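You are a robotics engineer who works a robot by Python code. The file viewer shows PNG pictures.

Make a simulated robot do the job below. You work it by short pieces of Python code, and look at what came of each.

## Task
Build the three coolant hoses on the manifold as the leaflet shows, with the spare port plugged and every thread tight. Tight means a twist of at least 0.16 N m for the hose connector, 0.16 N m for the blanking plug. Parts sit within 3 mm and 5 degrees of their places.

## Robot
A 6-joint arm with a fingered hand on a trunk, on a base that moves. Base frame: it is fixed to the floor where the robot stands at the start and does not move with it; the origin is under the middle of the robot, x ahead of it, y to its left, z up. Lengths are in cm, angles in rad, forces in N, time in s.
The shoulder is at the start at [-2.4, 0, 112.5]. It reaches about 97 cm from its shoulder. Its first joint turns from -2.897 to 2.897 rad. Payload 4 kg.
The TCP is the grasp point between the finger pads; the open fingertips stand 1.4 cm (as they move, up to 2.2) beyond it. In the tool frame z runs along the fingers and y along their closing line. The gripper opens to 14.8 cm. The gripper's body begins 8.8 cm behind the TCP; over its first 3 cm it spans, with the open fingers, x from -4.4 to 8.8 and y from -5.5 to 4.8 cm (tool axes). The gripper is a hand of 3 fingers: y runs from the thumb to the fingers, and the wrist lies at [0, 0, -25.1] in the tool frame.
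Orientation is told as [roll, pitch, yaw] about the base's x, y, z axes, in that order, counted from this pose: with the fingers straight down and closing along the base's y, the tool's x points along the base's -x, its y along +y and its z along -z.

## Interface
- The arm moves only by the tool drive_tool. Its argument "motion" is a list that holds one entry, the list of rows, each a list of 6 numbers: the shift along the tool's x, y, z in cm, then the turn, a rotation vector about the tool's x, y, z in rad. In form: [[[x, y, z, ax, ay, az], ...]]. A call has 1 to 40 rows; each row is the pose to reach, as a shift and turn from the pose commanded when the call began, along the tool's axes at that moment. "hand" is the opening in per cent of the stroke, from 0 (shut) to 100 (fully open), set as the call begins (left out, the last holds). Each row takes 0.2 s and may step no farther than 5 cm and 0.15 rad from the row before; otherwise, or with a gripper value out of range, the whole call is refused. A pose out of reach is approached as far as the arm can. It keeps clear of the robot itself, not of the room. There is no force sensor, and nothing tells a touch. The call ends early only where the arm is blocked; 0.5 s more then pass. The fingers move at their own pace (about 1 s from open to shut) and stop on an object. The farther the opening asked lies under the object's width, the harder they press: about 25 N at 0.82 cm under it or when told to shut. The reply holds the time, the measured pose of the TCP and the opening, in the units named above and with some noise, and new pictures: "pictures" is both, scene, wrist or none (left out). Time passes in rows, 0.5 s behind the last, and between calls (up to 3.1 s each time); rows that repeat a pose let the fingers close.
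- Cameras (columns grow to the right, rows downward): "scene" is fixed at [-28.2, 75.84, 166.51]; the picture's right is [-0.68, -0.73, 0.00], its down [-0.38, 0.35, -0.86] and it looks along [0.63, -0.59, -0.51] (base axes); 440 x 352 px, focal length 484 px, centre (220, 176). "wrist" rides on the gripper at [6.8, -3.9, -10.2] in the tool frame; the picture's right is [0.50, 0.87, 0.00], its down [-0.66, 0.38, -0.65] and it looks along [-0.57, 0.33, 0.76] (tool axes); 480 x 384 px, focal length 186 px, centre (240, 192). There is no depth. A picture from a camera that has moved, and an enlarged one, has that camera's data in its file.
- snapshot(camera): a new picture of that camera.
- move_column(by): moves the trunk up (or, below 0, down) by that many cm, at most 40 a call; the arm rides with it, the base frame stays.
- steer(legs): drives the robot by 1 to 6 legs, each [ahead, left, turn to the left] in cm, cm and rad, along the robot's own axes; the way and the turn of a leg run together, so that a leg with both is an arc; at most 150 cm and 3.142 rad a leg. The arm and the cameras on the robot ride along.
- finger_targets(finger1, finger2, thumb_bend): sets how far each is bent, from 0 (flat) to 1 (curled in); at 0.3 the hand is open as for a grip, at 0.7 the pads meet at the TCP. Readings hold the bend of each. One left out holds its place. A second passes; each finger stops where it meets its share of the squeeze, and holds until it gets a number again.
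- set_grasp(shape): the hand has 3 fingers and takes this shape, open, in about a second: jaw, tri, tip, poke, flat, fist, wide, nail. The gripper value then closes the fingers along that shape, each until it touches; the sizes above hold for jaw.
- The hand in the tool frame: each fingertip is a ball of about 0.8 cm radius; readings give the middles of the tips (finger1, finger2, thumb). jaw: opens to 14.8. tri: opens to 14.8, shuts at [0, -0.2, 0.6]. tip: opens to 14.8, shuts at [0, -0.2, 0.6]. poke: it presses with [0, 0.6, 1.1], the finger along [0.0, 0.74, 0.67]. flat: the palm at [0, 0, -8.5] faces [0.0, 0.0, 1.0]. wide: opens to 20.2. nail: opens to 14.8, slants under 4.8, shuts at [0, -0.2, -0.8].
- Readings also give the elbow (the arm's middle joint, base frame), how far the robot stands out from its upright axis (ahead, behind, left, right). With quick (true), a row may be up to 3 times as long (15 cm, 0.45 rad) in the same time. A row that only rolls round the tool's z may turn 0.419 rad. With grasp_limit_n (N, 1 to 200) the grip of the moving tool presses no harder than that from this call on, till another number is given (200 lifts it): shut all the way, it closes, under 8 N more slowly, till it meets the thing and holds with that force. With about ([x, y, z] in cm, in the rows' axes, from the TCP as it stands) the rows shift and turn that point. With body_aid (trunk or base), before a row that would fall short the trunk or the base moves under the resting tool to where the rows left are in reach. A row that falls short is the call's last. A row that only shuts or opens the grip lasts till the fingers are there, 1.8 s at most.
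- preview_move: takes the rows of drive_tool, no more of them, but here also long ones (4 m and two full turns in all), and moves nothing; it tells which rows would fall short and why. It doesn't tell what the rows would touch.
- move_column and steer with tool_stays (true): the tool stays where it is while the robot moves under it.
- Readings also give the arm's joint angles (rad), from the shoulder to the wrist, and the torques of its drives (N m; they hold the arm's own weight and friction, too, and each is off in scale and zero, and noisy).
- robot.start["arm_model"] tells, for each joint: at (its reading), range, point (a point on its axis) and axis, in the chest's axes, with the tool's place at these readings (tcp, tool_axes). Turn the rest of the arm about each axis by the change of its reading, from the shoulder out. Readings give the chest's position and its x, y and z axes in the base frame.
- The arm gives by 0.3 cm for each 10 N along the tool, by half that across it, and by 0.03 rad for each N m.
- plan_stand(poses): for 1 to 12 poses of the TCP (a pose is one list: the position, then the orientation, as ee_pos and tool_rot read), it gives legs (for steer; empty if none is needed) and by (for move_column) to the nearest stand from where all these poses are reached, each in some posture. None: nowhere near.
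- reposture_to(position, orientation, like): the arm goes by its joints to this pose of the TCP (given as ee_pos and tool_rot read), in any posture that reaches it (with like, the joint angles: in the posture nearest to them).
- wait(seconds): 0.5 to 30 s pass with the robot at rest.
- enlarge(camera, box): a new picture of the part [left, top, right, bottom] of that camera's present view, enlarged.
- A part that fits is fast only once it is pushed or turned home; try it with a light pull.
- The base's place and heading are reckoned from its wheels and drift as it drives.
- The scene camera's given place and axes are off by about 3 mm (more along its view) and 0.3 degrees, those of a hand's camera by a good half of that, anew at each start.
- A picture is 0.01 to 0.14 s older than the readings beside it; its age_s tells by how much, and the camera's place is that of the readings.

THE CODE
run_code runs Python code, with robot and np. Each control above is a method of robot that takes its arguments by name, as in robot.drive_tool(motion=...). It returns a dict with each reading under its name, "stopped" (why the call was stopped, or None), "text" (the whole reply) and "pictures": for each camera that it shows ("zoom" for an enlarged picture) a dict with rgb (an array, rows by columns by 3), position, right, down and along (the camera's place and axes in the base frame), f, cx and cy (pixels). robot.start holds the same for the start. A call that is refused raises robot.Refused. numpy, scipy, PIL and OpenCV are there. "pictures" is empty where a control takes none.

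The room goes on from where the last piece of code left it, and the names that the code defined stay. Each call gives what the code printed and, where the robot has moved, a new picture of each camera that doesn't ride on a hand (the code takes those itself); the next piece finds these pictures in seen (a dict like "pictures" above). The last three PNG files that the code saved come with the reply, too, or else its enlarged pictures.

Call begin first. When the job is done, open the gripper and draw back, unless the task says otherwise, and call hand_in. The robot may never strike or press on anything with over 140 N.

Request:
begin()

```text
The code runs in /workdir/runs/start0.
time_s: 0.0
ee_pos: [28.68, -19.12, 114.8]
tool_rot: [0.001, 0.0, 0.0]
opening: 14.78
shape: jaw
bend: [0.3, 0.3, 0.3]
fingertips: [[7.07, 4.05, 0.66], [-7.08, 4.12, 0.6], [-0.01, -8.23, 0.6]]
joint angles: [0.611, -0.124, 0.0, 1.988, 0.082, 1.169, -2.21]
joint torques: [-0.42, -8.56, -0.23, -10.34, 0.08, 0.1, 0.13]
elbow: [1.91, 0.43, 149.82]
trunk travel left (down, up): [-27.5, 4.2]
robot x, y, heading: [0.24, -0.05, 0.001]
stands out: [37.0, 27.8, 35.6, 28.2]
chest position: [-5.49, -0.06, 112.8]
chest axes: [[0.9912, 0.0, -0.1322], [0.0, 1.0, 0.0], [0.1322, 0.0, 0.9912]]
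at 0 s; pictures: scene
```

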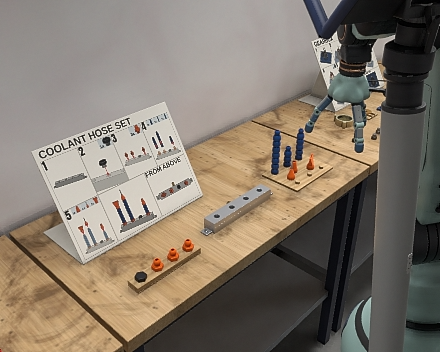

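```python
print(robot.start.keys())
print(robot.start['arm_model'])
from PIL import Image
def save(p,name,scale=1):
    im=Image.fromarray(np.asarray(p['rgb']).astype(np.uint8))
    if scale!=1: im=im.resize((int(im.width*scale),int(im.height*scale)),Image.LANCZOS)
    im.save(name)
r=robot.enlarge(camera='scene',box=[25,95,210,265]); p=r['pictures']['zoom']; print(p['rgb'].shape, r['text']); save(p,'a.png',2)
r=robot.enlarge(camera='scene',box=[115,180,280,305]); save(r['pictures']['zoom'],'b.png',2)
r=robot.enlarge(camera='scene',box=[250,115,350,200]); save(r['pictures']['zoom'],'c.png',2)
```

```text
dict_keys(['stopped', 'text', 'time_s', 'ee_pos', 'tool_rot', 'opening', 'shape', 'bend', 'fingertips', 'joint angles', 'joint torques', 'elbow', 'trunk travel left (down, up)', 'robot x, y, heading', 'stands out', 'chest position', 'chest axes', 'pictures', 'arm_model'])
{'at': [0.61034, -0.12357, 0.0, 1.98863, 0.08221, 1.16885, -2.20924], 'range': [[-2.86234, 2.86234], [-1.46608, 2.05949], [0.0, 0.0], [0.03491, 2.56563], [-2.86234, 2.86234], [-2.00713, 2.00713], [-3.00197, 3.00197]], 'point': [[3.0, 0.0, -16.75], [3.0, 0.0, 0.0], [1.87, 0.79, 11.15], [2.31, 0.48, 37.62], [11.89, -6.22, 38.05], [30.31, -19.11, 31.24], [31.24, -19.11, 24.3]], 'axis': [[0.0, 0.0, -1.0], [0.5732, 0.8194, 0.0], [0.0, 0.0, 0.0], [0.5732, 0.8194, 0.0], [0.7842, -0.5486, -0.29], [0.5908, 0.803, 0.0786], [0.1322, -0.0002, -0.9912]], 'slides': [False, False, False, False, False, False, False], 'tcp': [33.63, -19.11, 6.39], 'tool_axes': [[-0.9912, 0.0001, -0.1322], [0.0001, 1.0, -0.0002], [0.1322, -0.0002, -0.9912]]}
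(352, 440, 3) 2.07 times; it has an f, cx and cy of its own
at 0 s; pictures: a.png, b.png, c.png
```

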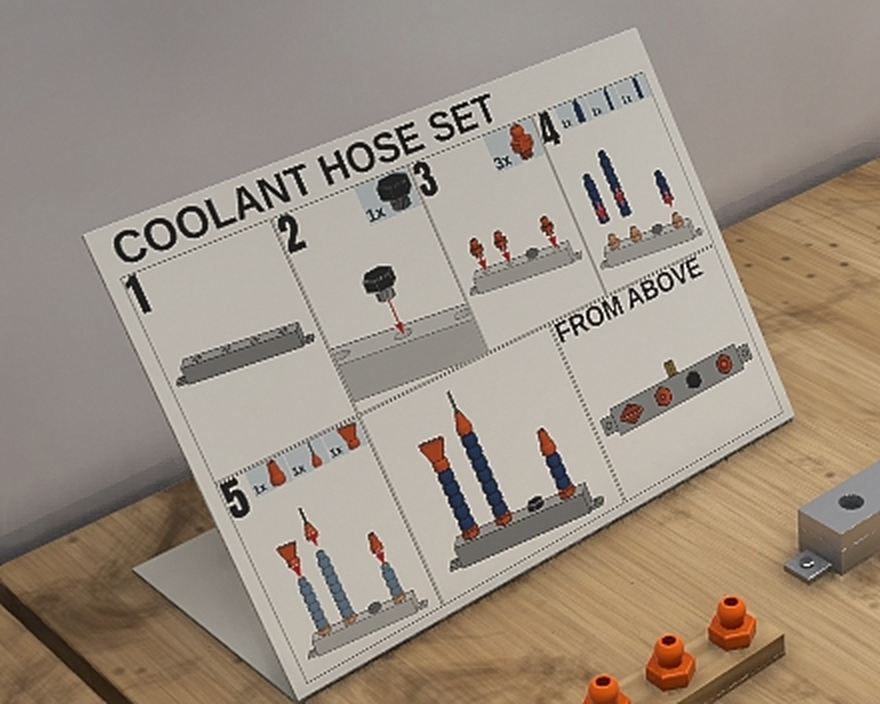

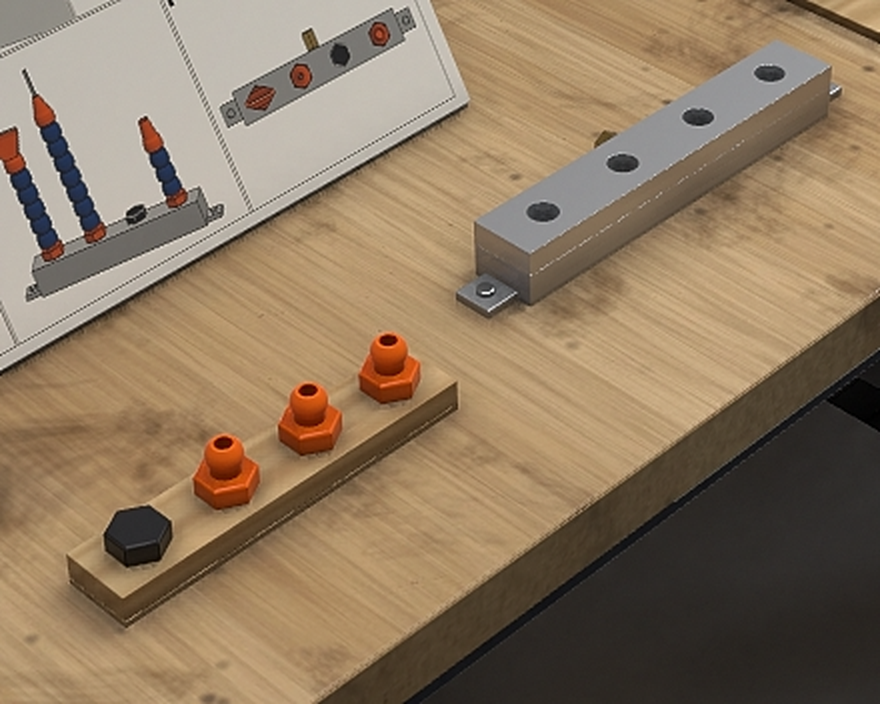

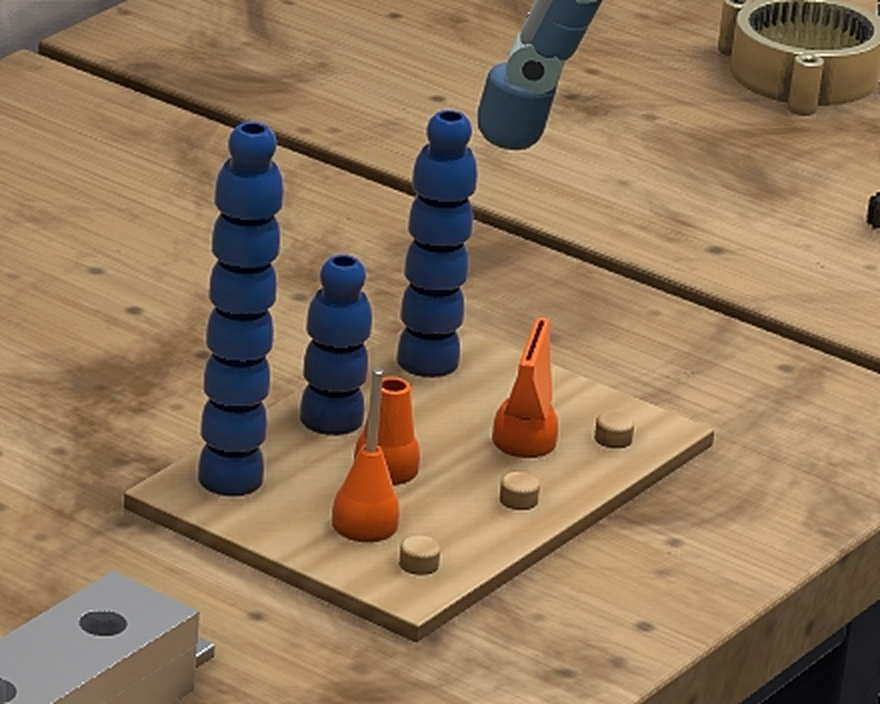

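```python
r=robot.enlarge(camera='scene',box=[100,175,175,240]); save(r['pictures']['zoom'],'a.png',2.4)
r=robot.enlarge(camera='scene',box=[140,155,210,215]); save(r['pictures']['zoom'],'b.png',2.4)
r=robot.enlarge(camera='scene',box=[115,105,190,170]); save(r['pictures']['zoom'],'c.png',2.4)
```

```text
at 0 s; pictures: a.png, b.png, c.png
```

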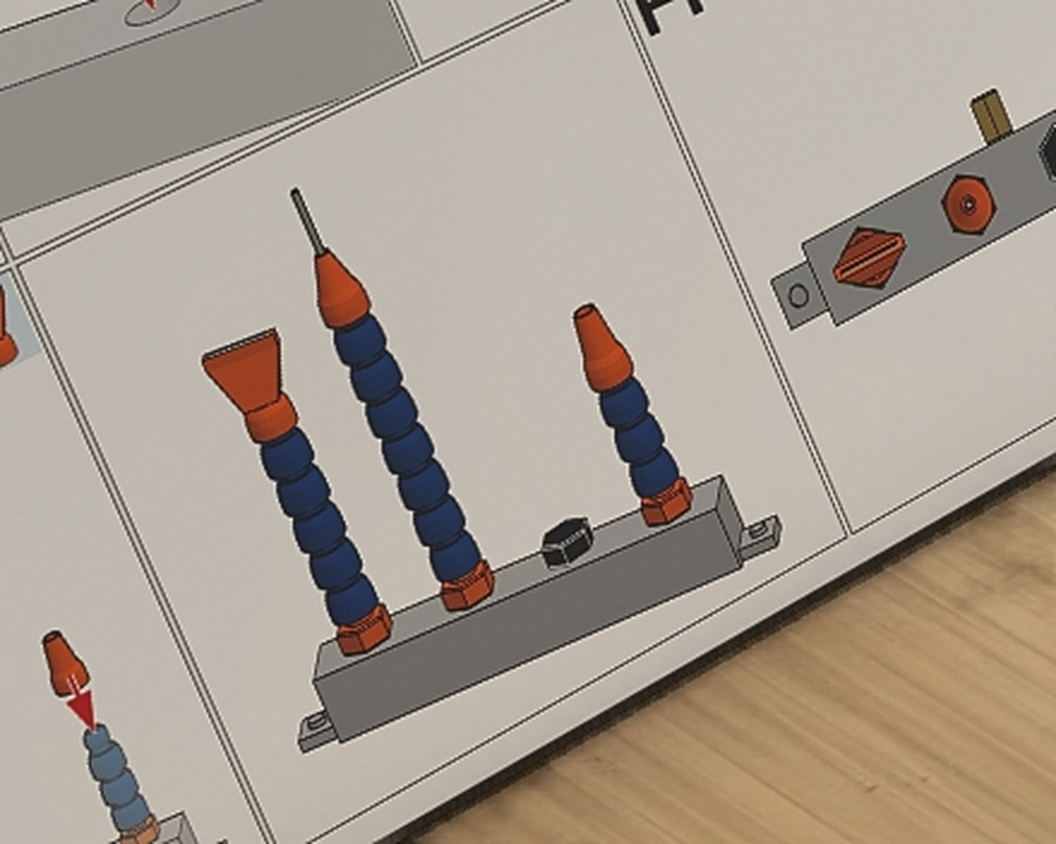

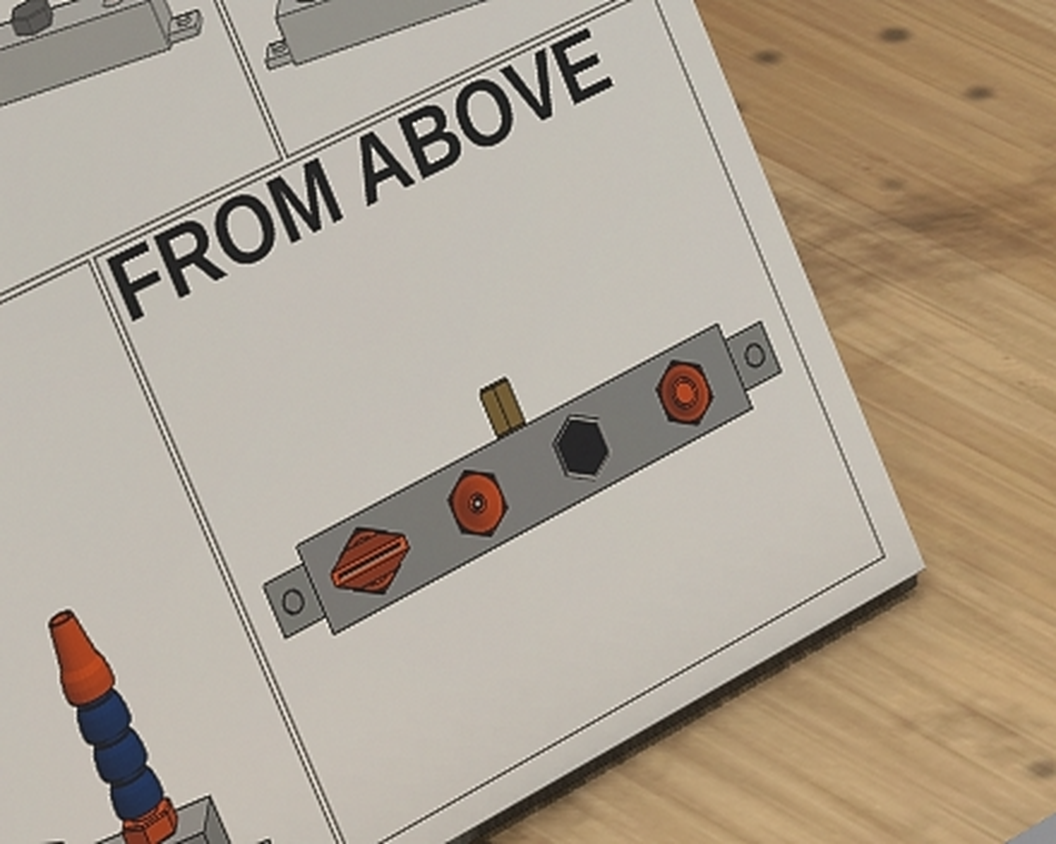

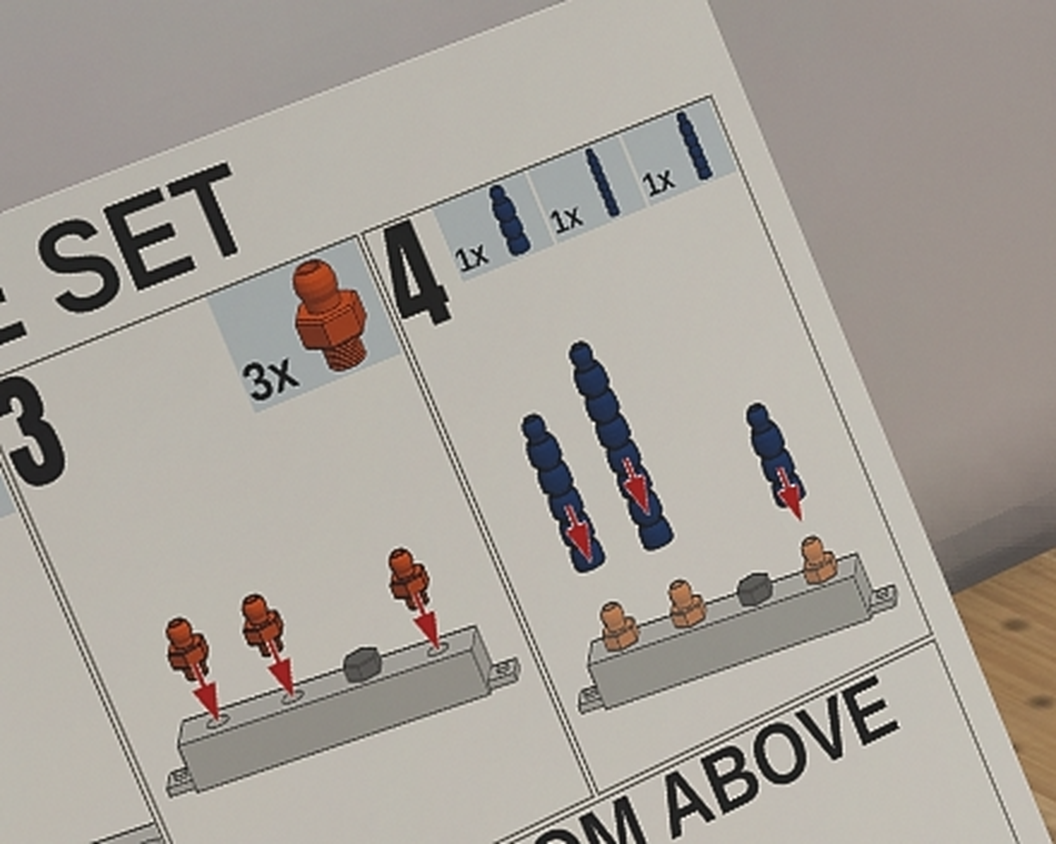

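```python
r=robot.enlarge(camera='scene',box=[65,130,140,195]); save(r['pictures']['zoom'],'a.png',2.4)
r=robot.enlarge(camera='scene',box=[55,190,130,260]); save(r['pictures']['zoom'],'b.png',2.4)
r=robot.snapshot(camera='wrist'); save(r['pictures']['wrist'],'c.png',2)
print({k:v for k,v in r['pictures']['wrist'].items() if k!='rgb'})
print({k:v for k,v in robot.start['pictures']['scene'].items() if k!='rgb'})
print(r['text'])
```

```text
{'position': array([ 21.86, -23.04, 125.  ]), 'right': array([-4.988e-01,  8.668e-01, -4.000e-04]), 'down': array([0.6566, 0.3781, 0.6526]), 'along': array([ 0.5659,  0.3253, -0.7576]), 'f': 185.8, 'cx': 240.0, 'cy': 192.0, 'age_s': 0.047}
{'position': array([-28.2 ,  75.84, 166.51]), 'right': array([-0.6832, -0.7302,  0.    ]), 'down': array([-0.3751,  0.351 , -0.858 ]), 'along': array([ 0.6265, -0.5862, -0.5137]), 'f': 483.6, 'cx': 220.0, 'cy': 176.0, 'age_s': 0.052}
taken
at 0 s; pictures: a.png, b.png, c.png
```

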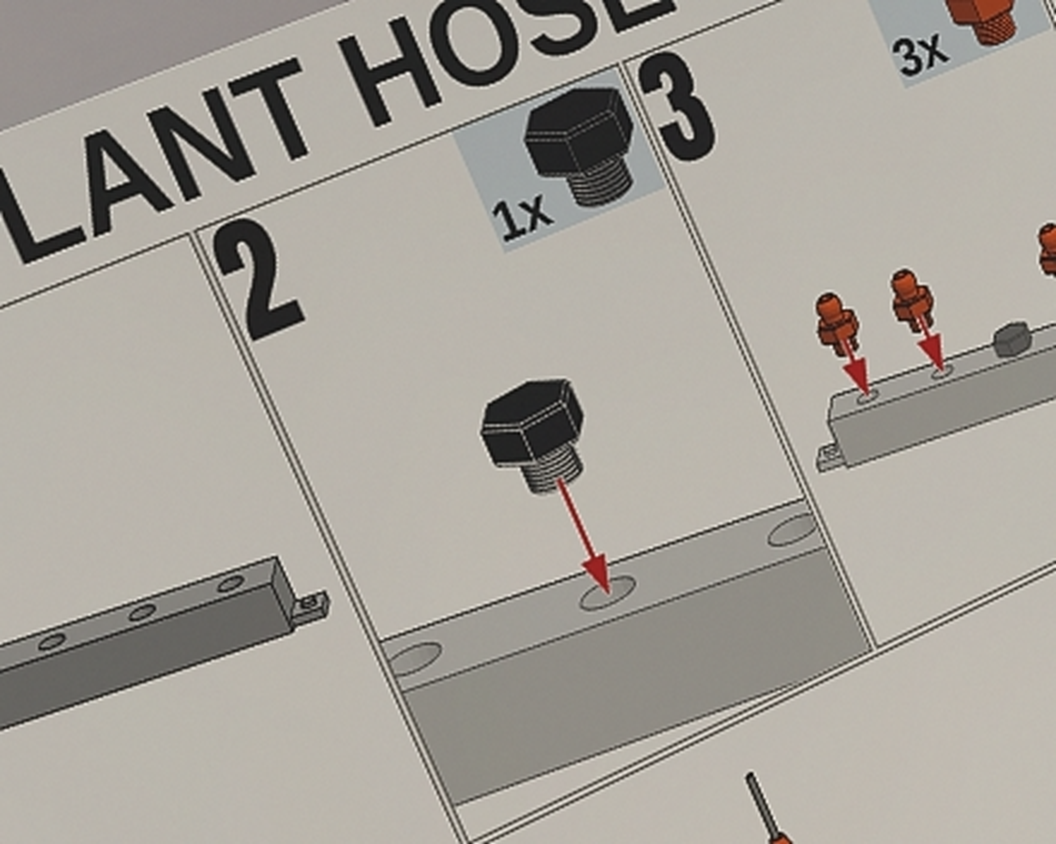

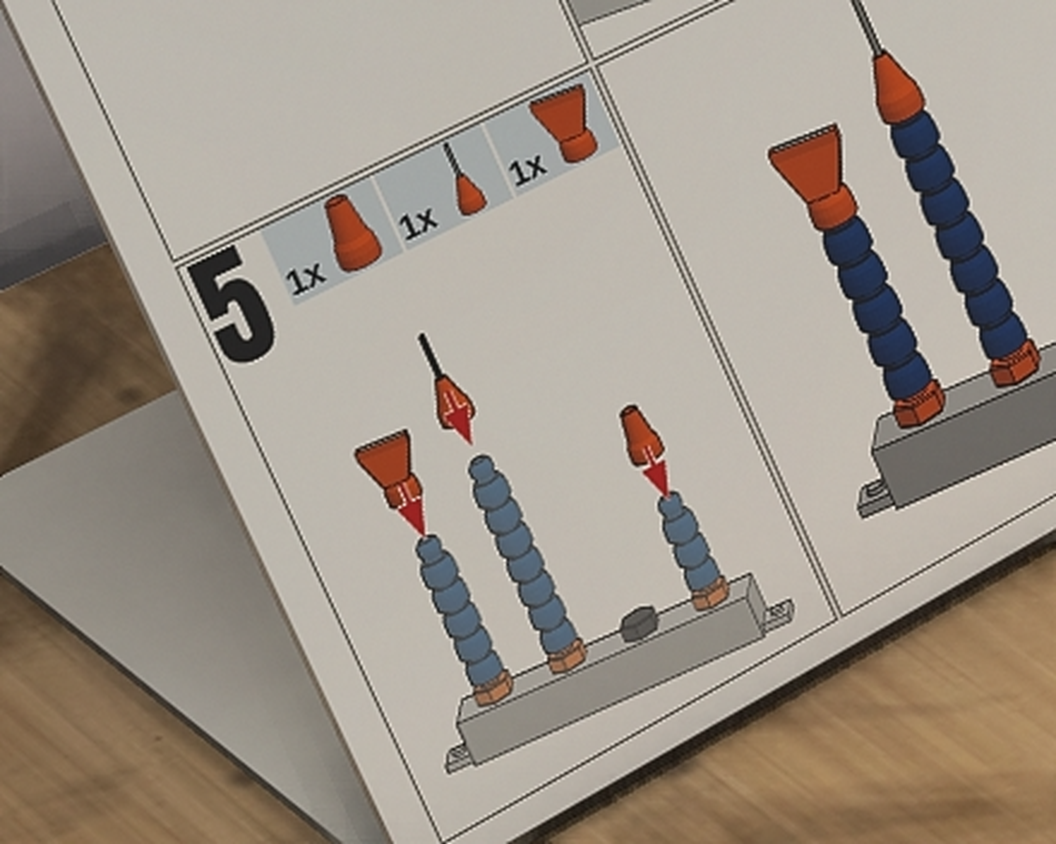

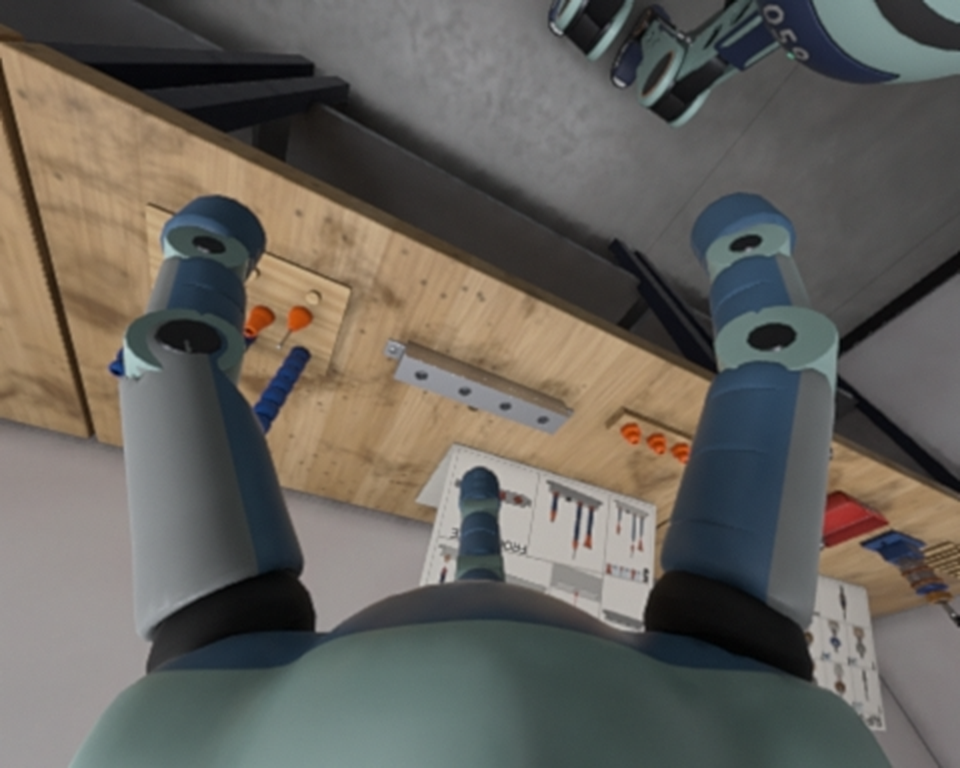

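```python
from scipy.spatial.transform import Rotation as Rot
from PIL import ImageDraw
np.set_printoptions(precision=3,suppress=True,linewidth=160)
def ray(p,u,v):
    d=np.array(p['along'])+np.array(p['right'])*(u-p['cx'])/p['f']+np.array(p['down'])*(v-p['cy'])/p['f']
    return np.array(p['position'],float), d/np.linalg.norm(d)
def proj(p,X):
    d=np.array(X,float)-p['position']; z=d@p['along']
    return np.array([p['cx']+p['f']*(d@p['right'])/z, p['cy']+p['f']*(d@p['down'])/z]).T
def onz(p,u,v,z):
    o,d=ray(p,u,v); return o+d*(z-o[2])/d[2]
def tri(rays):
    A=np.zeros((3,3));b=np.zeros(3)
    for o,d in rays:
        M=np.eye(3)-np.outer(d,d);A+=M;b+=M@o
    X=np.linalg.solve(A,b)
    return X,[round(float(np.linalg.norm(np.cross(X-o,d))),3) for o,d in rays]
R0=np.diag([-1.,1,-1])
def rotm(rpy): return Rot.from_euler('xyz',rpy).as_matrix()@R0
def zoom(cam,box):
    return robot.enlarge(camera=cam,box=[float(b) for b in box])['pictures']['zoom']
def meta(p): return {k:v for k,v in p.items() if k!='rgb'}
zs=zoom('scene',[195,175,280,243]); save(zs,'a.png',2); print(meta(zs))
zw=zoom('wrist',[185,150,295,238]); save(zw,'b.png',2); print(meta(zw),zw['rgb'].shape)
```

```text
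{'position': array([-28.2 ,  75.84, 166.51]), 'right': array([-0.683, -0.73 ,  0.   ]), 'down': array([-0.375,  0.351, -0.858]), 'along': array([ 0.626, -0.586, -0.514]), 'f': 2503.1, 'cx': 129.4, 'cy': 5.2, 'age_s': 0.052}
{'position': array([ 21.86, -23.04, 125.  ]), 'right': array([-0.499,  0.867, -0.   ]), 'down': array([0.657, 0.378, 0.653]), 'along': array([ 0.566,  0.325, -0.758]), 'f': 810.7, 'cx': 240.0, 'cy': 183.3, 'age_s': 0.047} (384, 480, 3)
at 0 s; pictures: a.png, b.png
```

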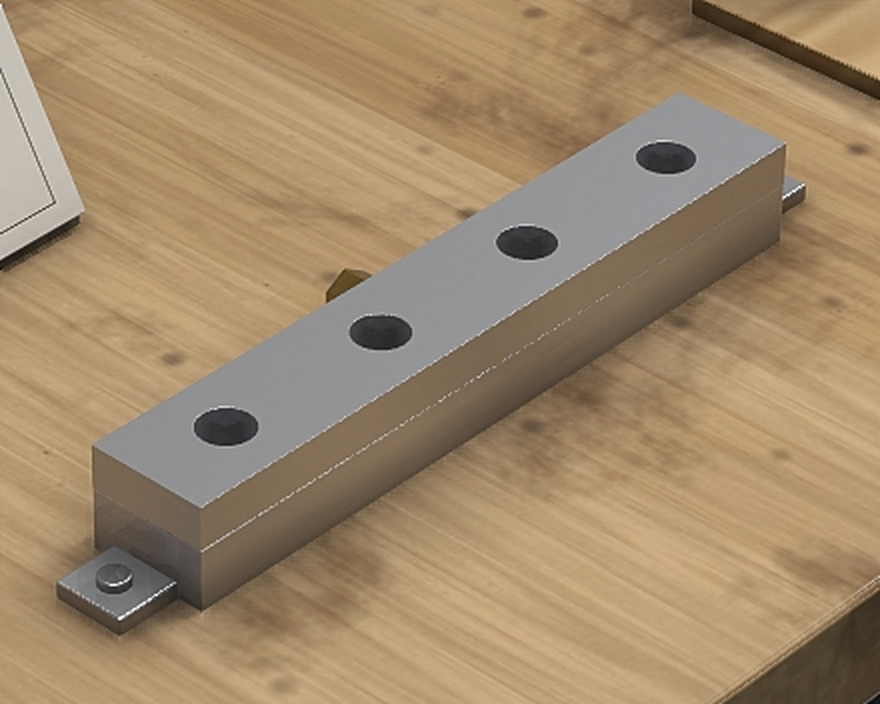

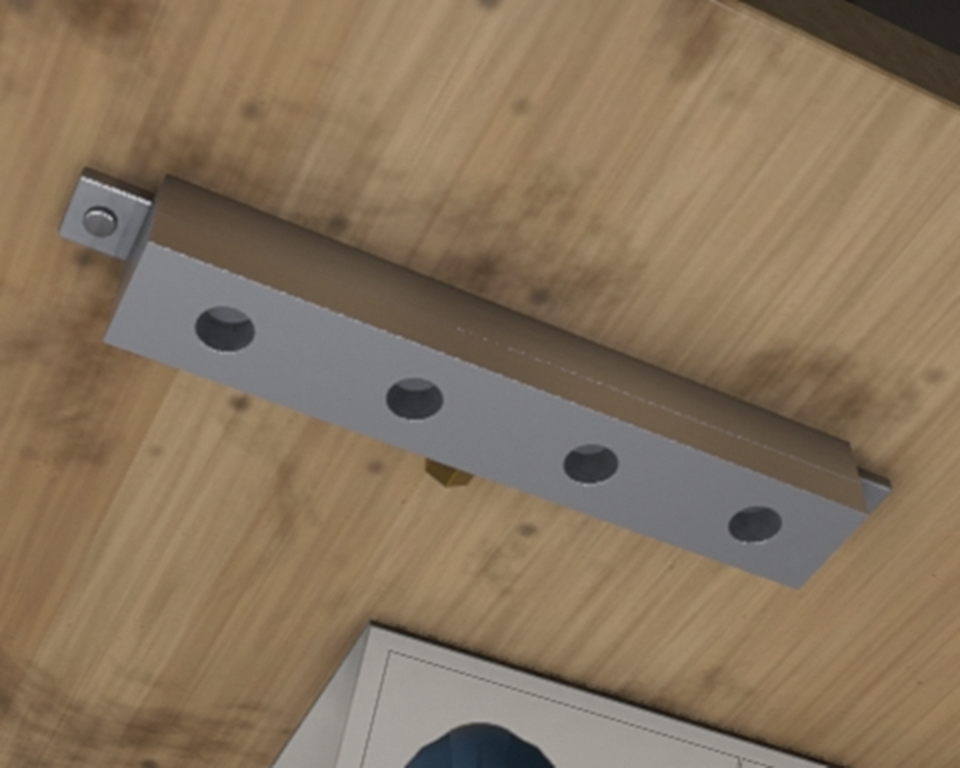

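```python
S=[(226,426),(381,332),(527,242),(666,157),(202,508),(786,145),(93,447),(680,93),(203,609)]
W=[(755,524),(591,464),(414.5,398.5),(225,329),(867,513),(150,240),(799,588),(105,341),(850,442)]
for s,w in zip(S,W):
    print(tri([ray(zs,s[0]/2,s[1]/2),ray(zw,w[0]/2,w[1]/2)]))
ps=robot.start['pictures']['scene']
for nm,uv in dict(plug=(141,275),c1=(157,263),c2=(173,253),c3=(188,244),h7=(275,173),h3=(287,166),h5=(299,159),nn=(291,179),nr=(294,172),nf=(310,168),e1=(150,338),e2=(350,180),l1=(87,262),l2=(203,195)).items():
    print(nm,onz(ps,*uv,92))
```

```text
(array([50.28 ,  3.27 , 89.432]), [0.396, 0.396])
(array([50.596, -2.707, 89.464]), [0.38, 0.38])
(array([50.925, -8.695, 89.488]), [0.395, 0.395])
(array([ 51.231, -14.664,  89.54 ]), [0.39, 0.39])
(array([48.14 ,  6.085, 89.37 ]), [0.387, 0.387])
(array([ 49.384, -17.711,  89.501]), [0.378, 0.378])
(array([52.056,  6.382, 89.367]), [0.376, 0.376])
(array([ 53.321, -17.476,  89.553]), [0.369, 0.369])
(array([48.11 ,  6.084, 86.139]), [0.393, 0.393])
plug [43.281 33.139 92.   ]
c1 [44.076 28.112 92.   ]
c2 [44.346 23.21  92.   ]
c3 [44.503 18.458 92.   ]
h7 [ 52.575 -22.567  92.   ]
h3 [ 52.867 -28.516  92.   ]
h5 [ 53.173 -34.772  92.   ]
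nn [ 47.006 -23.391  92.   ]
nr [ 49.025 -27.238  92.   ]
nf [ 47.213 -32.739  92.   ]
e1 [27.58  42.085 92.   ]
e2 [ 34.713 -35.695  92.   ]
l1 [55.414 39.723 92.   ]
l2 [58.338  1.421 92.   ]
at 0 s; pictures: none, as the robot has not moved
```

```python
L=[]
for i in range(8):
    r=robot.wait(seconds=0.5); L.append(r['ee_pos']+r['tool_rot']+r['joint torques']+r['joint angles'] if isinstance(r['ee_pos'],list) else np.concatenate([r['ee_pos'],r['tool_rot'],r['joint torques'],r['joint angles']]))
L=np.array(L); print(L); print(L.std(0)); print(r['text']); print(r)
for nm,uv in dict(plug=(141,275),c1=(157,263),c2=(173,253),c3=(188,244),h7=(275,173),h3=(287,166),h5=(299,159),nn=(291,179),nr=(294,172),nf=(310,168),e1=(150,338),e2=(350,180),l1=(87,262),l2=(203,195)).items():
    print(nm,onz(ps,*uv,86.5 if nm[0] in 'hnel' else 89))
print(robot.plan_stand(poses=[[48,31,88,0,0,0],[59,-43,101,0,0,0],[59,-43,120,0,0,0],[50,3,125,0,0,0],[59,-43,88,0,0,0]]))
```

```text
[[ 28.69  -19.12  114.8     0.001   0.      0.     -0.35   -8.57   -0.13  -10.14    0.05    0.1     0.12    0.611  -0.124   0.      1.988   0.082   1.169
   -2.21 ]
 [ 28.68  -19.12  114.8     0.001   0.      0.     -0.41   -8.52   -0.25  -10.28    0.07    0.14    0.14    0.611  -0.124   0.      1.988   0.082   1.169
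   -2.21 ]
 [ 28.68  -19.12  114.8     0.001   0.      0.     -0.35   -8.42   -0.2   -10.32    0.1     0.11    0.12    0.611  -0.124   0.      1.988   0.082   1.169
   -2.21 ]
 [ 28.68  -19.12  114.8     0.001   0.      0.     -0.27   -8.39   -0.19  -10.45    0.05    0.08    0.15    0.611  -0.124   0.      1.988   0.082   1.169
   -2.21 ]
 [ 28.68  -19.12  114.8     0.001   0.      0.     -0.35   -8.42   -0.28  -10.38    0.09    0.1     0.16    0.611  -0.124   0.      1.988   0.082   1.169
   -2.21 ]
 [ 28.68  -19.12  114.8     0.001   0.      0.     -0.26   -8.47   -0.08  -10.35    0.07    0.11    0.12    0.611  -0.124   0.      1.988   0.082   1.169
   -2.21 ]
 [ 28.68  -19.12  114.8     0.001   0.      0.     -0.39   -8.32   -0.22  -10.34    0.07    0.06    0.13    0.611  -0.124   0.      1.988   0.082   1.169
   -2.21 ]
 [ 28.68  -19.12  114.8     0.001   0.      0.     -0.42   -8.38   -0.09  -10.32    0.06    0.09    0.14    0.611  -0.124   0.      1.988   0.082   1.169
   -2.21 ]]
[0.003 0.    0.    0.    0.    0.    0.055 0.075 0.069 0.083 0.017 0.022 0.014 0.    0.    0.    0.    0.    0.    0.   ]
time_s: 4.1
ee_pos: [28.68, -19.12, 114.8]
tool_rot: [0.001, 0.0, 0.0]
opening: 14.78
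shape: jaw
bend: [0.3, 0.3, 0.3]
fingertips: [[7.07, 4.05, 0.66], [-7.08, 4.12, 0.6], [-0.01, -8.23, 0.6]]
joint angles: [0.611, -0.124, 0.0, 1.988, 0.082, 1.169, -2.21]
joint torques: [-0.42, -8.38, -0.09, -10.32, 0.06, 0.09, 0.14]
elbow: [1.94, 0.46, 149.93]
trunk travel left (down, up): [-27.5, 4.2]
robot x, y, heading: [0.24, -0.05, 0.001]
stands out: [37.0, 27.8, 35.6, 28.2]
chest position: [-5.49, -0.06, 112.8]
chest axes: [[0.9912, 0.0, -0.1322], [0.0, 1.0, 0.0], [0.1322, 0.0, 0.9912]]
{'stopped': None, 'text': 'time_s: 4.1\nee_pos: [28.68, -19.12, 114.8]\ntool_rot: [0.001, 0.0, 0.0]\nopening: 14.78\nshape: jaw\nbend: [0.3, 0.3, 0.3]\nfingertips: [[7.07, 4.05, 0.66], [-7.08, 4.12, 0.6], [-0.01, -8.23, 0.6]]\njoint angles: [0.611, -0.124, 0.0, 1.988, 0.082, 1.169, -2.21]\njoint torques: [-0.42, -8.38, -0.09, -10.32, 0.06, 0.09, 0.14]\nelbow: [1.94, 0.46, 149.93]\ntrunk travel left (down, up): [-27.5, 4.2]\nrobot x, y, heading: [0.24, -0.05, 0.001]\nstands out: [37.0, 27.8, 35.6, 28.2]\nchest position: [-5.49, -0.06, 112.8]\nchest axes: [[0.9912, 0.0, -0.1322], [0.0, 1.0, 0.0], [0.1322, 0.0, 0.9912]]', 'time_s': 4.1, 'ee_pos': [28.68, -19.12, 114.8], 'tool_rot': [0.001, 0.0, 0.0], 'opening': 14.78, 'shape': 'jaw', 'bend': [0.3, 0.3, 0.3], 'fingertips': [[7.07, 4.05, 0.66], [-7.08, 4.12, 0.6], [-0.01, -8.23, 0.6]], 'joint angles': [0.611, -0.124, 0.0, 1.988, 0.082, 1.169, -2.21], 'joint torques': [-0.42, -8.38, -0.09, -10.32, 0.06, 0.09, 0.14], 'elbow': [1.94, 0.46, 149.93], 'trunk travel left (down, up)': [-27.5, 4.2], 'robot x, y, heading': [0.24, -0.05, 0.001], 'stands out': [37.0, 27.8, 35.6, 28.2], 'chest position': [-5.49, -0.06, 112.8], 'chest axes': [[0.9912, 0.0, -0.1322], [0.0, 1.0, 0.0], [0.1322, 0.0, 0.9912]], 'pictures': {}}
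plug [46.159 31.419 89.   ]
c1 [46.986 26.19  89.   ]
c2 [47.267 21.091 89.   ]
c3 [47.431 16.147 89.   ]
h7 [ 58.538 -29.831  86.5  ]
h3 [ 58.851 -36.219  86.5  ]
h5 [ 59.18  -42.936  86.5  ]
nn [ 52.557 -30.716  86.5  ]
nr [ 54.725 -34.846  86.5  ]
nf [ 52.779 -40.754  86.5  ]
e1 [31.697 39.594 86.5  ]
e2 [ 39.357 -43.928  86.5  ]
l1 [61.586 37.057 86.5  ]
l2 [64.726 -4.072 86.5  ]
{'stopped': None, 'text': 'legs: [[22.5, -15.0, 0.0]]\nby: 0.0', 'legs': [[22.5, -15.0, 0.0]], 'by': 0.0, 'pictures': {}}
at 4 s; pictures: scene
```

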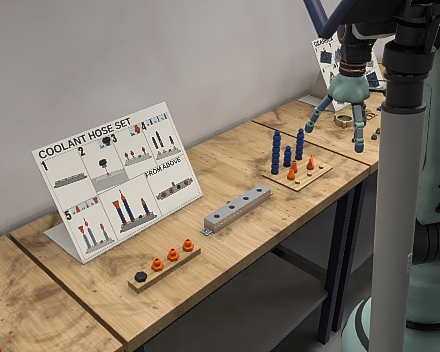

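```python
zw2=zoom('wrist',[240,0,480,192]); save(zw2,'a.png',2)
z2=zoom('scene',[220,130,440,352]); save(z2,'b.png',2)
CMD={'p':np.array([28.68,-19.12,114.8]),'R':rotm([0,0,0])}
def rel(p,R,p0=None,Rr=None):
    p0=CMD['p'] if p0 is None else p0; Rr=CMD['R'] if Rr is None else Rr
    return list(Rr.T@(np.array(p)-p0))+list(Rot.from_matrix(Rr.T@R).as_rotvec())
for P in ([46,31,90],[50,3,92],[51,-15,125],[58.5,-30,105],[59,-43,100],[53,-41,90]):
    print(P, robot.preview_move(motion=[[rel(P,rotm([0,0,0]))]])['text'])
```

```text
[46, 31, 90] every row is in reach
fingertips at the last pose, as now bent (base frame): [[39.0, 35.1, 89.4], [53.2, 35.1, 89.4], [46.1, 22.8, 89.4]]
[50, 3, 92] every row is in reach
fingertips at the last pose, as now bent (base frame): [[43.0, 7.1, 91.4], [57.2, 7.1, 91.4], [50.1, -5.2, 91.4]]
[51, -15, 125] every row is in reach
fingertips at the last pose, as now bent (base frame): [[44.0, -10.9, 124.4], [58.2, -10.9, 124.4], [51.1, -23.2, 124.4]]
[58.5, -30, 105] every row is in reach
fingertips at the last pose, as now bent (base frame): [[51.5, -25.9, 104.4], [65.7, -25.9, 104.4], [58.6, -38.2, 104.4]]
[59, -43, 100] would fall short: row 1 (row 1: the arm is stretched; short by 4.3 cm and 0.0 rad; no clear posture reaches the last pose from here; it does with the base 7.1 cm ahead and -7.1 to the left; it does with the tool turned by [0.0, -0.524, 0.0] rad about the base axes; with body_aid the robot looks for a place from which the rows are in reach)
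fingertips at the last pose, as now bent (base frame): [[52.0, -38.9, 99.4], [66.2, -38.9, 99.4], [59.1, -51.2, 99.4]]
[53, -41, 90] every row is in reach
fingertips at the last pose, as now bent (base frame): [[46.0, -36.9, 89.4], [60.2, -36.9, 89.4], [53.1, -49.2, 89.4]]
at 4 s; pictures: scene, a.png, b.png
```

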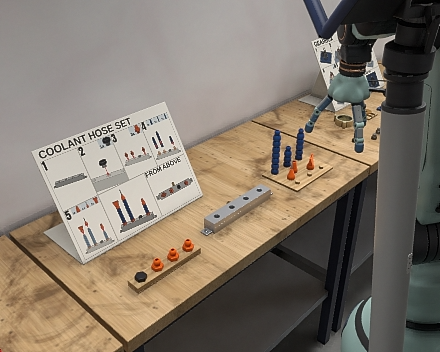

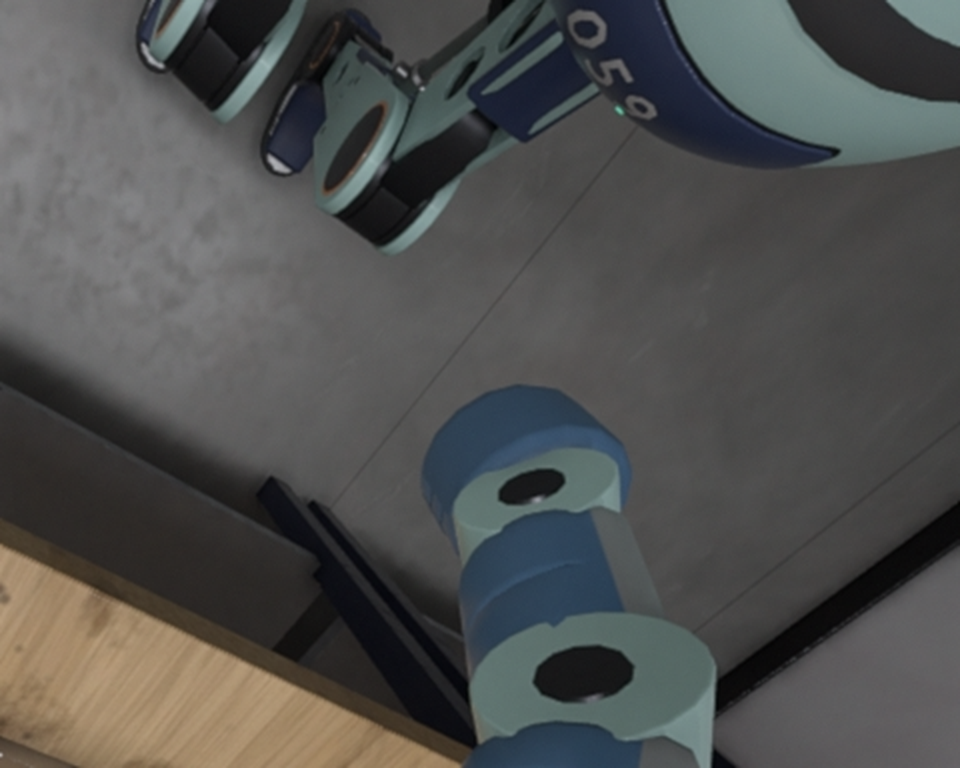

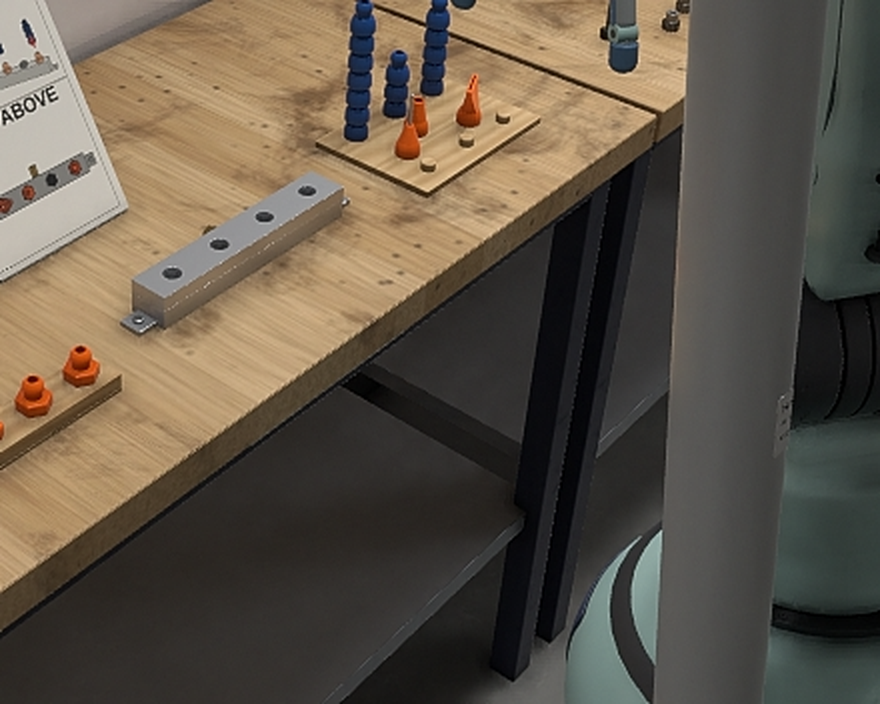

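```python
r=robot.steer(legs=[[7,-9,0]]); print(r['text'])
r=robot.wait(seconds=2); print(r['text'])
```

```text
time_s: 5.9
ee_pos: [35.7, -28.25, 114.78]
tool_rot: [0.001, 0.0, -0.001]
opening: 14.78
shape: jaw
bend: [0.3, 0.3, 0.3]
fingertips: [[7.07, 4.05, 0.66], [-7.08, 4.12, 0.6], [-0.01, -8.23, 0.6]]
joint angles: [0.611, -0.124, 0.0, 1.988, 0.082, 1.169, -2.21]
joint torques: [-0.28, -8.14, -0.13, -10.11, 0.08, 0.1, 0.11]
elbow: [8.81, -8.56, 149.46]
trunk travel left (down, up): [-27.5, 4.2]
robot x, y, heading: [7.15, -9.08, -0.004]
stands out: [37.1, 27.8, 35.6, 28.2]
chest position: [1.64, -9.05, 112.94]
chest axes: [[0.9912, -0.0023, -0.1325], [0.0024, 1.0, 0.0003], [0.1325, -0.0006, 0.9912]]
time_s: 7.9
ee_pos: [35.69, -28.25, 114.79]
tool_rot: [0.001, 0.0, -0.001]
opening: 14.78
shape: jaw
bend: [0.3, 0.3, 0.3]
fingertips: [[7.07, 4.05, 0.66], [-7.08, 4.12, 0.6], [-0.01, -8.23, 0.6]]
joint angles: [0.611, -0.124, 0.0, 1.988, 0.082, 1.169, -2.21]
joint torques: [-0.4, -8.42, -0.12, -10.39, 0.08, 0.11, 0.11]
elbow: [8.81, -8.56, 149.46]
trunk travel left (down, up): [-27.5, 4.2]
robot x, y, heading: [7.17, -9.11, -0.004]
stands out: [37.0, 27.8, 35.6, 28.2]
chest position: [1.63, -9.05, 112.94]
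chest axes: [[0.9912, -0.0024, -0.1322], [0.0024, 1.0, 0.0], [0.1322, -0.0003, 0.9912]]
at 8 s; pictures: scene
```

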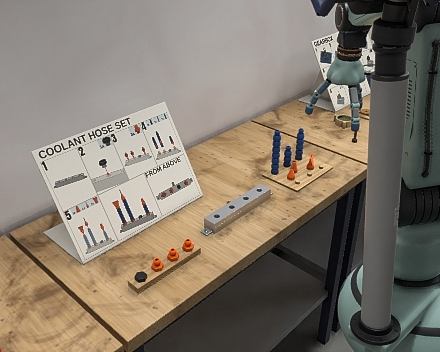

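```python
from scipy.spatial.transform import Slerp
import pickle
ST={'r':r}
CMD['p']=np.array(r['ee_pos']);CMD['R']=rotm(r['tool_rot'])
def Ry(yaw): return rotm([0,0,yaw])
def yaw_of(R): return Rot.from_matrix(R@R0.T).as_euler('xyz')[2]
def brief(r):
    return f"t{r['time_s']} p{r['ee_pos']} rot{r['tool_rot']} op{r['opening']} q7 {r['joint angles'][-1]} tq{r['joint torques']} stop:{r['stopped']}"
def path(poses,hand=None,**kw):
    """poses: list of (p,R) absolute; sends in chunks"""
    r=None
    for i in range(0,len(poses),40):
        ch=poses[i:i+40]
        rows=[[float(x) for x in rel(p,R)] for p,R in ch]
        a=dict(motion=[rows],**kw)
        if hand is not None: a['hand']=float(hand)
        r=robot.drive_tool(**a); ST['r']=r
        if r['stopped']:
            print('STOPPED',r['text'])
            CMD['p']=np.array(r['ee_pos']);CMD['R']=rotm(r['tool_rot'])
            raise RuntimeError('stopped')
        CMD['p']=np.array(ch[-1][0],float);CMD['R']=ch[-1][1]
    return r
def go(p=None,R=None,hand=None,v=3.0,w=0.12,hold=0,**kw):
    p=CMD['p'] if p is None else np.array(p,float); R=CMD['R'] if R is None else R
    rv=Rot.from_matrix(CMD['R'].T@R).as_rotvec()
    n=max(1,int(np.ceil(max(np.linalg.norm(p-CMD['p'])/v,np.linalg.norm(rv)/w)-1e-6)))
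    poses=[(CMD['p']+(p-CMD['p'])*k/n, CMD['R']@Rot.from_rotvec(rv*k/n).as_matrix()) for k in range(1,n+1)]
    poses+= [poses[-1]]*hold
    return path(poses,hand,**kw)
def spin(dyaw,dz=0,w=0.14,hand=None,hold=0,**kw):
    """turn about vertical through TCP by dyaw (ccw +), in pieces under pi"""
    k=int(np.ceil(abs(dyaw)/2.9))
    for i in range(k):
        r=go(CMD['p']+[0,0,dz/k],Rot.from_rotvec([0,0,dyaw/k]).as_matrix()@CMD['R'],w=w,hand=hand,hold=hold if i==k-1 else 0,**kw)
    return r
def read():
    r=robot.wait(seconds=0.5); ST['r']=r; return r
r=go([50,-6,114.8],Ry(0)); print(brief(r))
r=go([50,-6,104],Ry(0)); print(brief(r)); print(read()['text'])
w=robot.snapshot(camera='wrist')['pictures']['wrist']; save(w,'a.png',2)
```

```text
t10.1 p[50.24, -6.07, 114.72] rot[-0.002, 0.002, -0.002] op14.78 q7 -1.492 tq[-0.71, -13.42, -0.05, -10.23, 0.12, 0.07, 0.09] stop:None
t11.3 p[50.02, -6.02, 104.06] rot[0.002, 0.001, 0.001] op14.78 q7 -1.492 tq[-1.01, -14.52, -0.11, -8.94, 0.05, 0.02, 0.18] stop:None
time_s: 11.8
ee_pos: [49.97, -5.96, 104.12]
tool_rot: [0.002, -0.001, 0.001]
opening: 14.78
shape: jaw
bend: [0.3, 0.3, 0.3]
fingertips: [[7.07, 4.05, 0.66], [-7.08, 4.12, 0.6], [-0.01, -8.23, 0.6]]
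joint angles: [-0.073, 0.194, 0.0, 1.89, -0.012, 0.925, -1.491]
joint torques: [-0.78, -14.56, -0.16, -9.68, 0.1, 0.2, 0.12]
elbow: [20.46, -8.18, 146.91]
trunk travel left (down, up): [-27.5, 4.2]
robot x, y, heading: [7.17, -9.11, -0.004]
stands out: [51.2, 27.8, 35.6, 26.0]
chest position: [1.63, -9.05, 112.94]
chest axes: [[0.9912, -0.0024, -0.1322], [0.0024, 1.0, 0.0], [0.1322, -0.0003, 0.9912]]
at 12 s; pictures: scene, a.png
```

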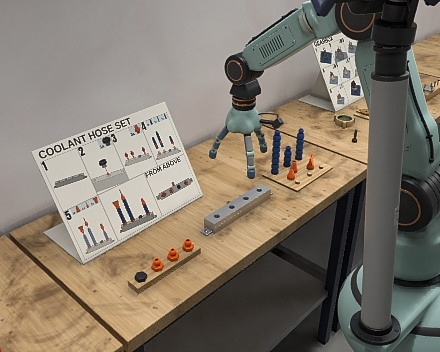

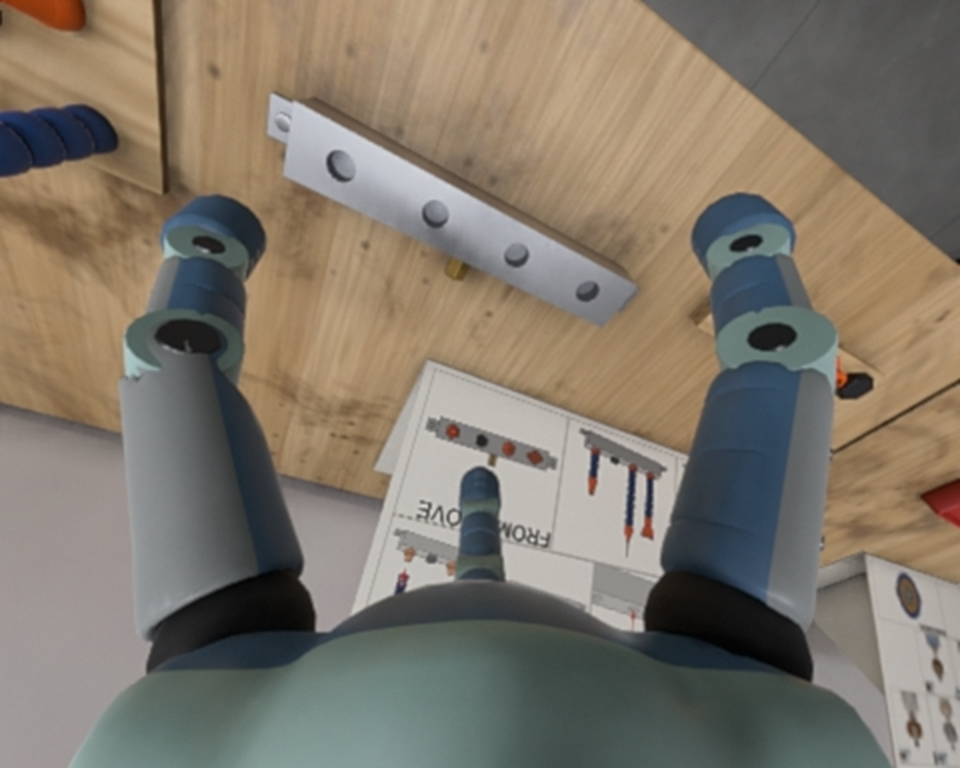

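```python
import cv2
from scipy.ndimage import map_coordinates, gaussian_filter
ports=np.array([[50.28,3.27,89.45],[50.6,-2.7,89.45],[50.92,-8.7,89.45],[51.23,-14.66,89.45]])
def zoom_at(cam,X,half=40,full=None):
    if full is None: full=robot.snapshot(camera=cam)['pictures'][cam]
    u,v=proj(full,X); H,W=full['rgb'].shape[:2]
    hw=half; hh=half*H/W
    if (np.array(X)-full['position'])@full['along']<=0 or u<5 or u>W-5 or v<5 or v>H-5: return None
    u=min(max(u,hw),W-hw); v=min(max(v,hh),H-hh)
    return zoom(cam,[u-hw,v-hh,u+hw,v+hh])
VIEWS=[]
def grab_ports():
    read(); r=read()
    full=robot.snapshot(camera='wrist')['pictures']['wrist']
    zs_=[zoom_at('wrist',P,40,full) for P in ports]
    VIEWS.append(dict(r=r,full=full,z=zs_))
    print(brief(r))
grab_ports()
for p,yw in [([50,-6,97],0),([50,-3,97],1.0),([50,-6,104],1.0),([50,-6,104],-1.0),([50,-6,96],-1.0),([50,-6,96],-2.1),([50,-6,104],-2.1),([50,-6,104],-3.1),([50,-6,96],-3.1),([50,-6,96],-4.1),([50,-6,103],-4.1)]:
    go(p,Ry(yw),w=0.14); grab_ports()
def sheet(ims,name,cols=4,size=None):
    ims=[np.asarray(i).astype(np.uint8) for i in ims]
    if size: ims=[cv2.resize(i,size,interpolation=cv2.INTER_AREA if size[0]<i.shape[1] else cv2.INTER_CUBIC) for i in ims]
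    h,w=ims[0].shape[:2]; rows=(len(ims)+cols-1)//cols
    S=np.zeros((rows*h,cols*w,3),np.uint8)
    for k,i in enumerate(ims): S[k//cols*h:k//cols*h+h,k%cols*w:k%cols*w+w]=i
    Image.fromarray(S).save(name)
sheet([v['full']['rgb'] for v in VIEWS],'a.png',4,(360,288))
sheet([z['rgb'] if z else np.zeros((384,480,3)) for v in VIEWS for z in v['z']],'b.png',8,(180,144))
```

```text
t12.8 p[49.98, -5.96, 104.13] rot[0.002, -0.001, 0.001] op14.78 q7 -1.491 tq[-1.0, -14.11, -0.09, -9.34, 0.09, 0.14, 0.11] stop:None
t14.8 p[50.05, -6.0, 97.05] rot[0.002, -0.001, 0.001] op14.78 q7 -1.491 tq[-1.06, -15.32, -0.22, -8.25, 0.07, 0.14, 0.14] stop:None
t17.7 p[50.07, -2.93, 97.09] rot[-0.004, 0.002, 0.995] op14.78 q7 -2.403 tq[-1.05, -15.6, -0.11, -8.34, 0.08, 0.14, 0.13] stop:None
t19.7 p[50.15, -6.06, 103.97] rot[-0.004, 0.002, 0.995] op14.78 q7 -2.485 tq[-1.06, -14.23, -0.22, -9.41, 0.1, 0.06, 0.13] stop:None
t24.0 p[50.16, -6.13, 103.96] rot[-0.004, -0.002, -0.999] op14.78 q7 -0.489 tq[-1.16, -14.23, -0.15, -9.33, 0.1, 0.16, 0.13] stop:None
t26.0 p[50.02, -6.01, 95.87] rot[-0.004, -0.002, -0.999] op14.78 q7 -0.485 tq[-1.02, -15.55, -0.2, -8.06, 0.1, 0.17, 0.13] stop:None
t28.8 p[50.16, -5.98, 96.0] rot[0.002, -0.004, -2.1] op14.78 q7 0.614 tq[-1.04, -15.52, -0.19, -8.16, 0.11, 0.12, 0.13] stop:None
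t30.9 p[50.27, -6.04, 104.04] rot[0.002, -0.004, -2.1] op14.78 q7 0.609 tq[-1.15, -14.33, -0.2, -9.32, 0.12, 0.12, 0.14] stop:None
t33.8 p[50.09, -5.98, 104.04] rot[0.001, -0.004, -3.099] op14.78 q7 1.607 tq[-0.92, -14.23, -0.11, -9.39, 0.11, 0.13, 0.13] stop:None
t35.8 p[50.16, -5.83, 95.98] rot[0.001, -0.004, -3.099] op14.78 q7 1.611 tq[-1.06, -15.61, -0.15, -8.25, 0.12, 0.1, 0.13] stop:None
t38.7 p[50.13, -5.93, 95.99] rot[0.002, 0.001, 2.181] op14.78 q7 2.613 tq[-1.03, -15.5, -0.15, -8.25, 0.1, 0.05, 0.12] stop:None
t40.7 p[50.06, -6.1, 102.92] rot[0.002, 0.001, 2.181] op14.78 q7 2.609 tq[-1.05, -14.58, -0.19, -9.33, 0.1, 0.07, 0.12] stop:None
at 41 s; pictures: scene, a.png, b.png
```

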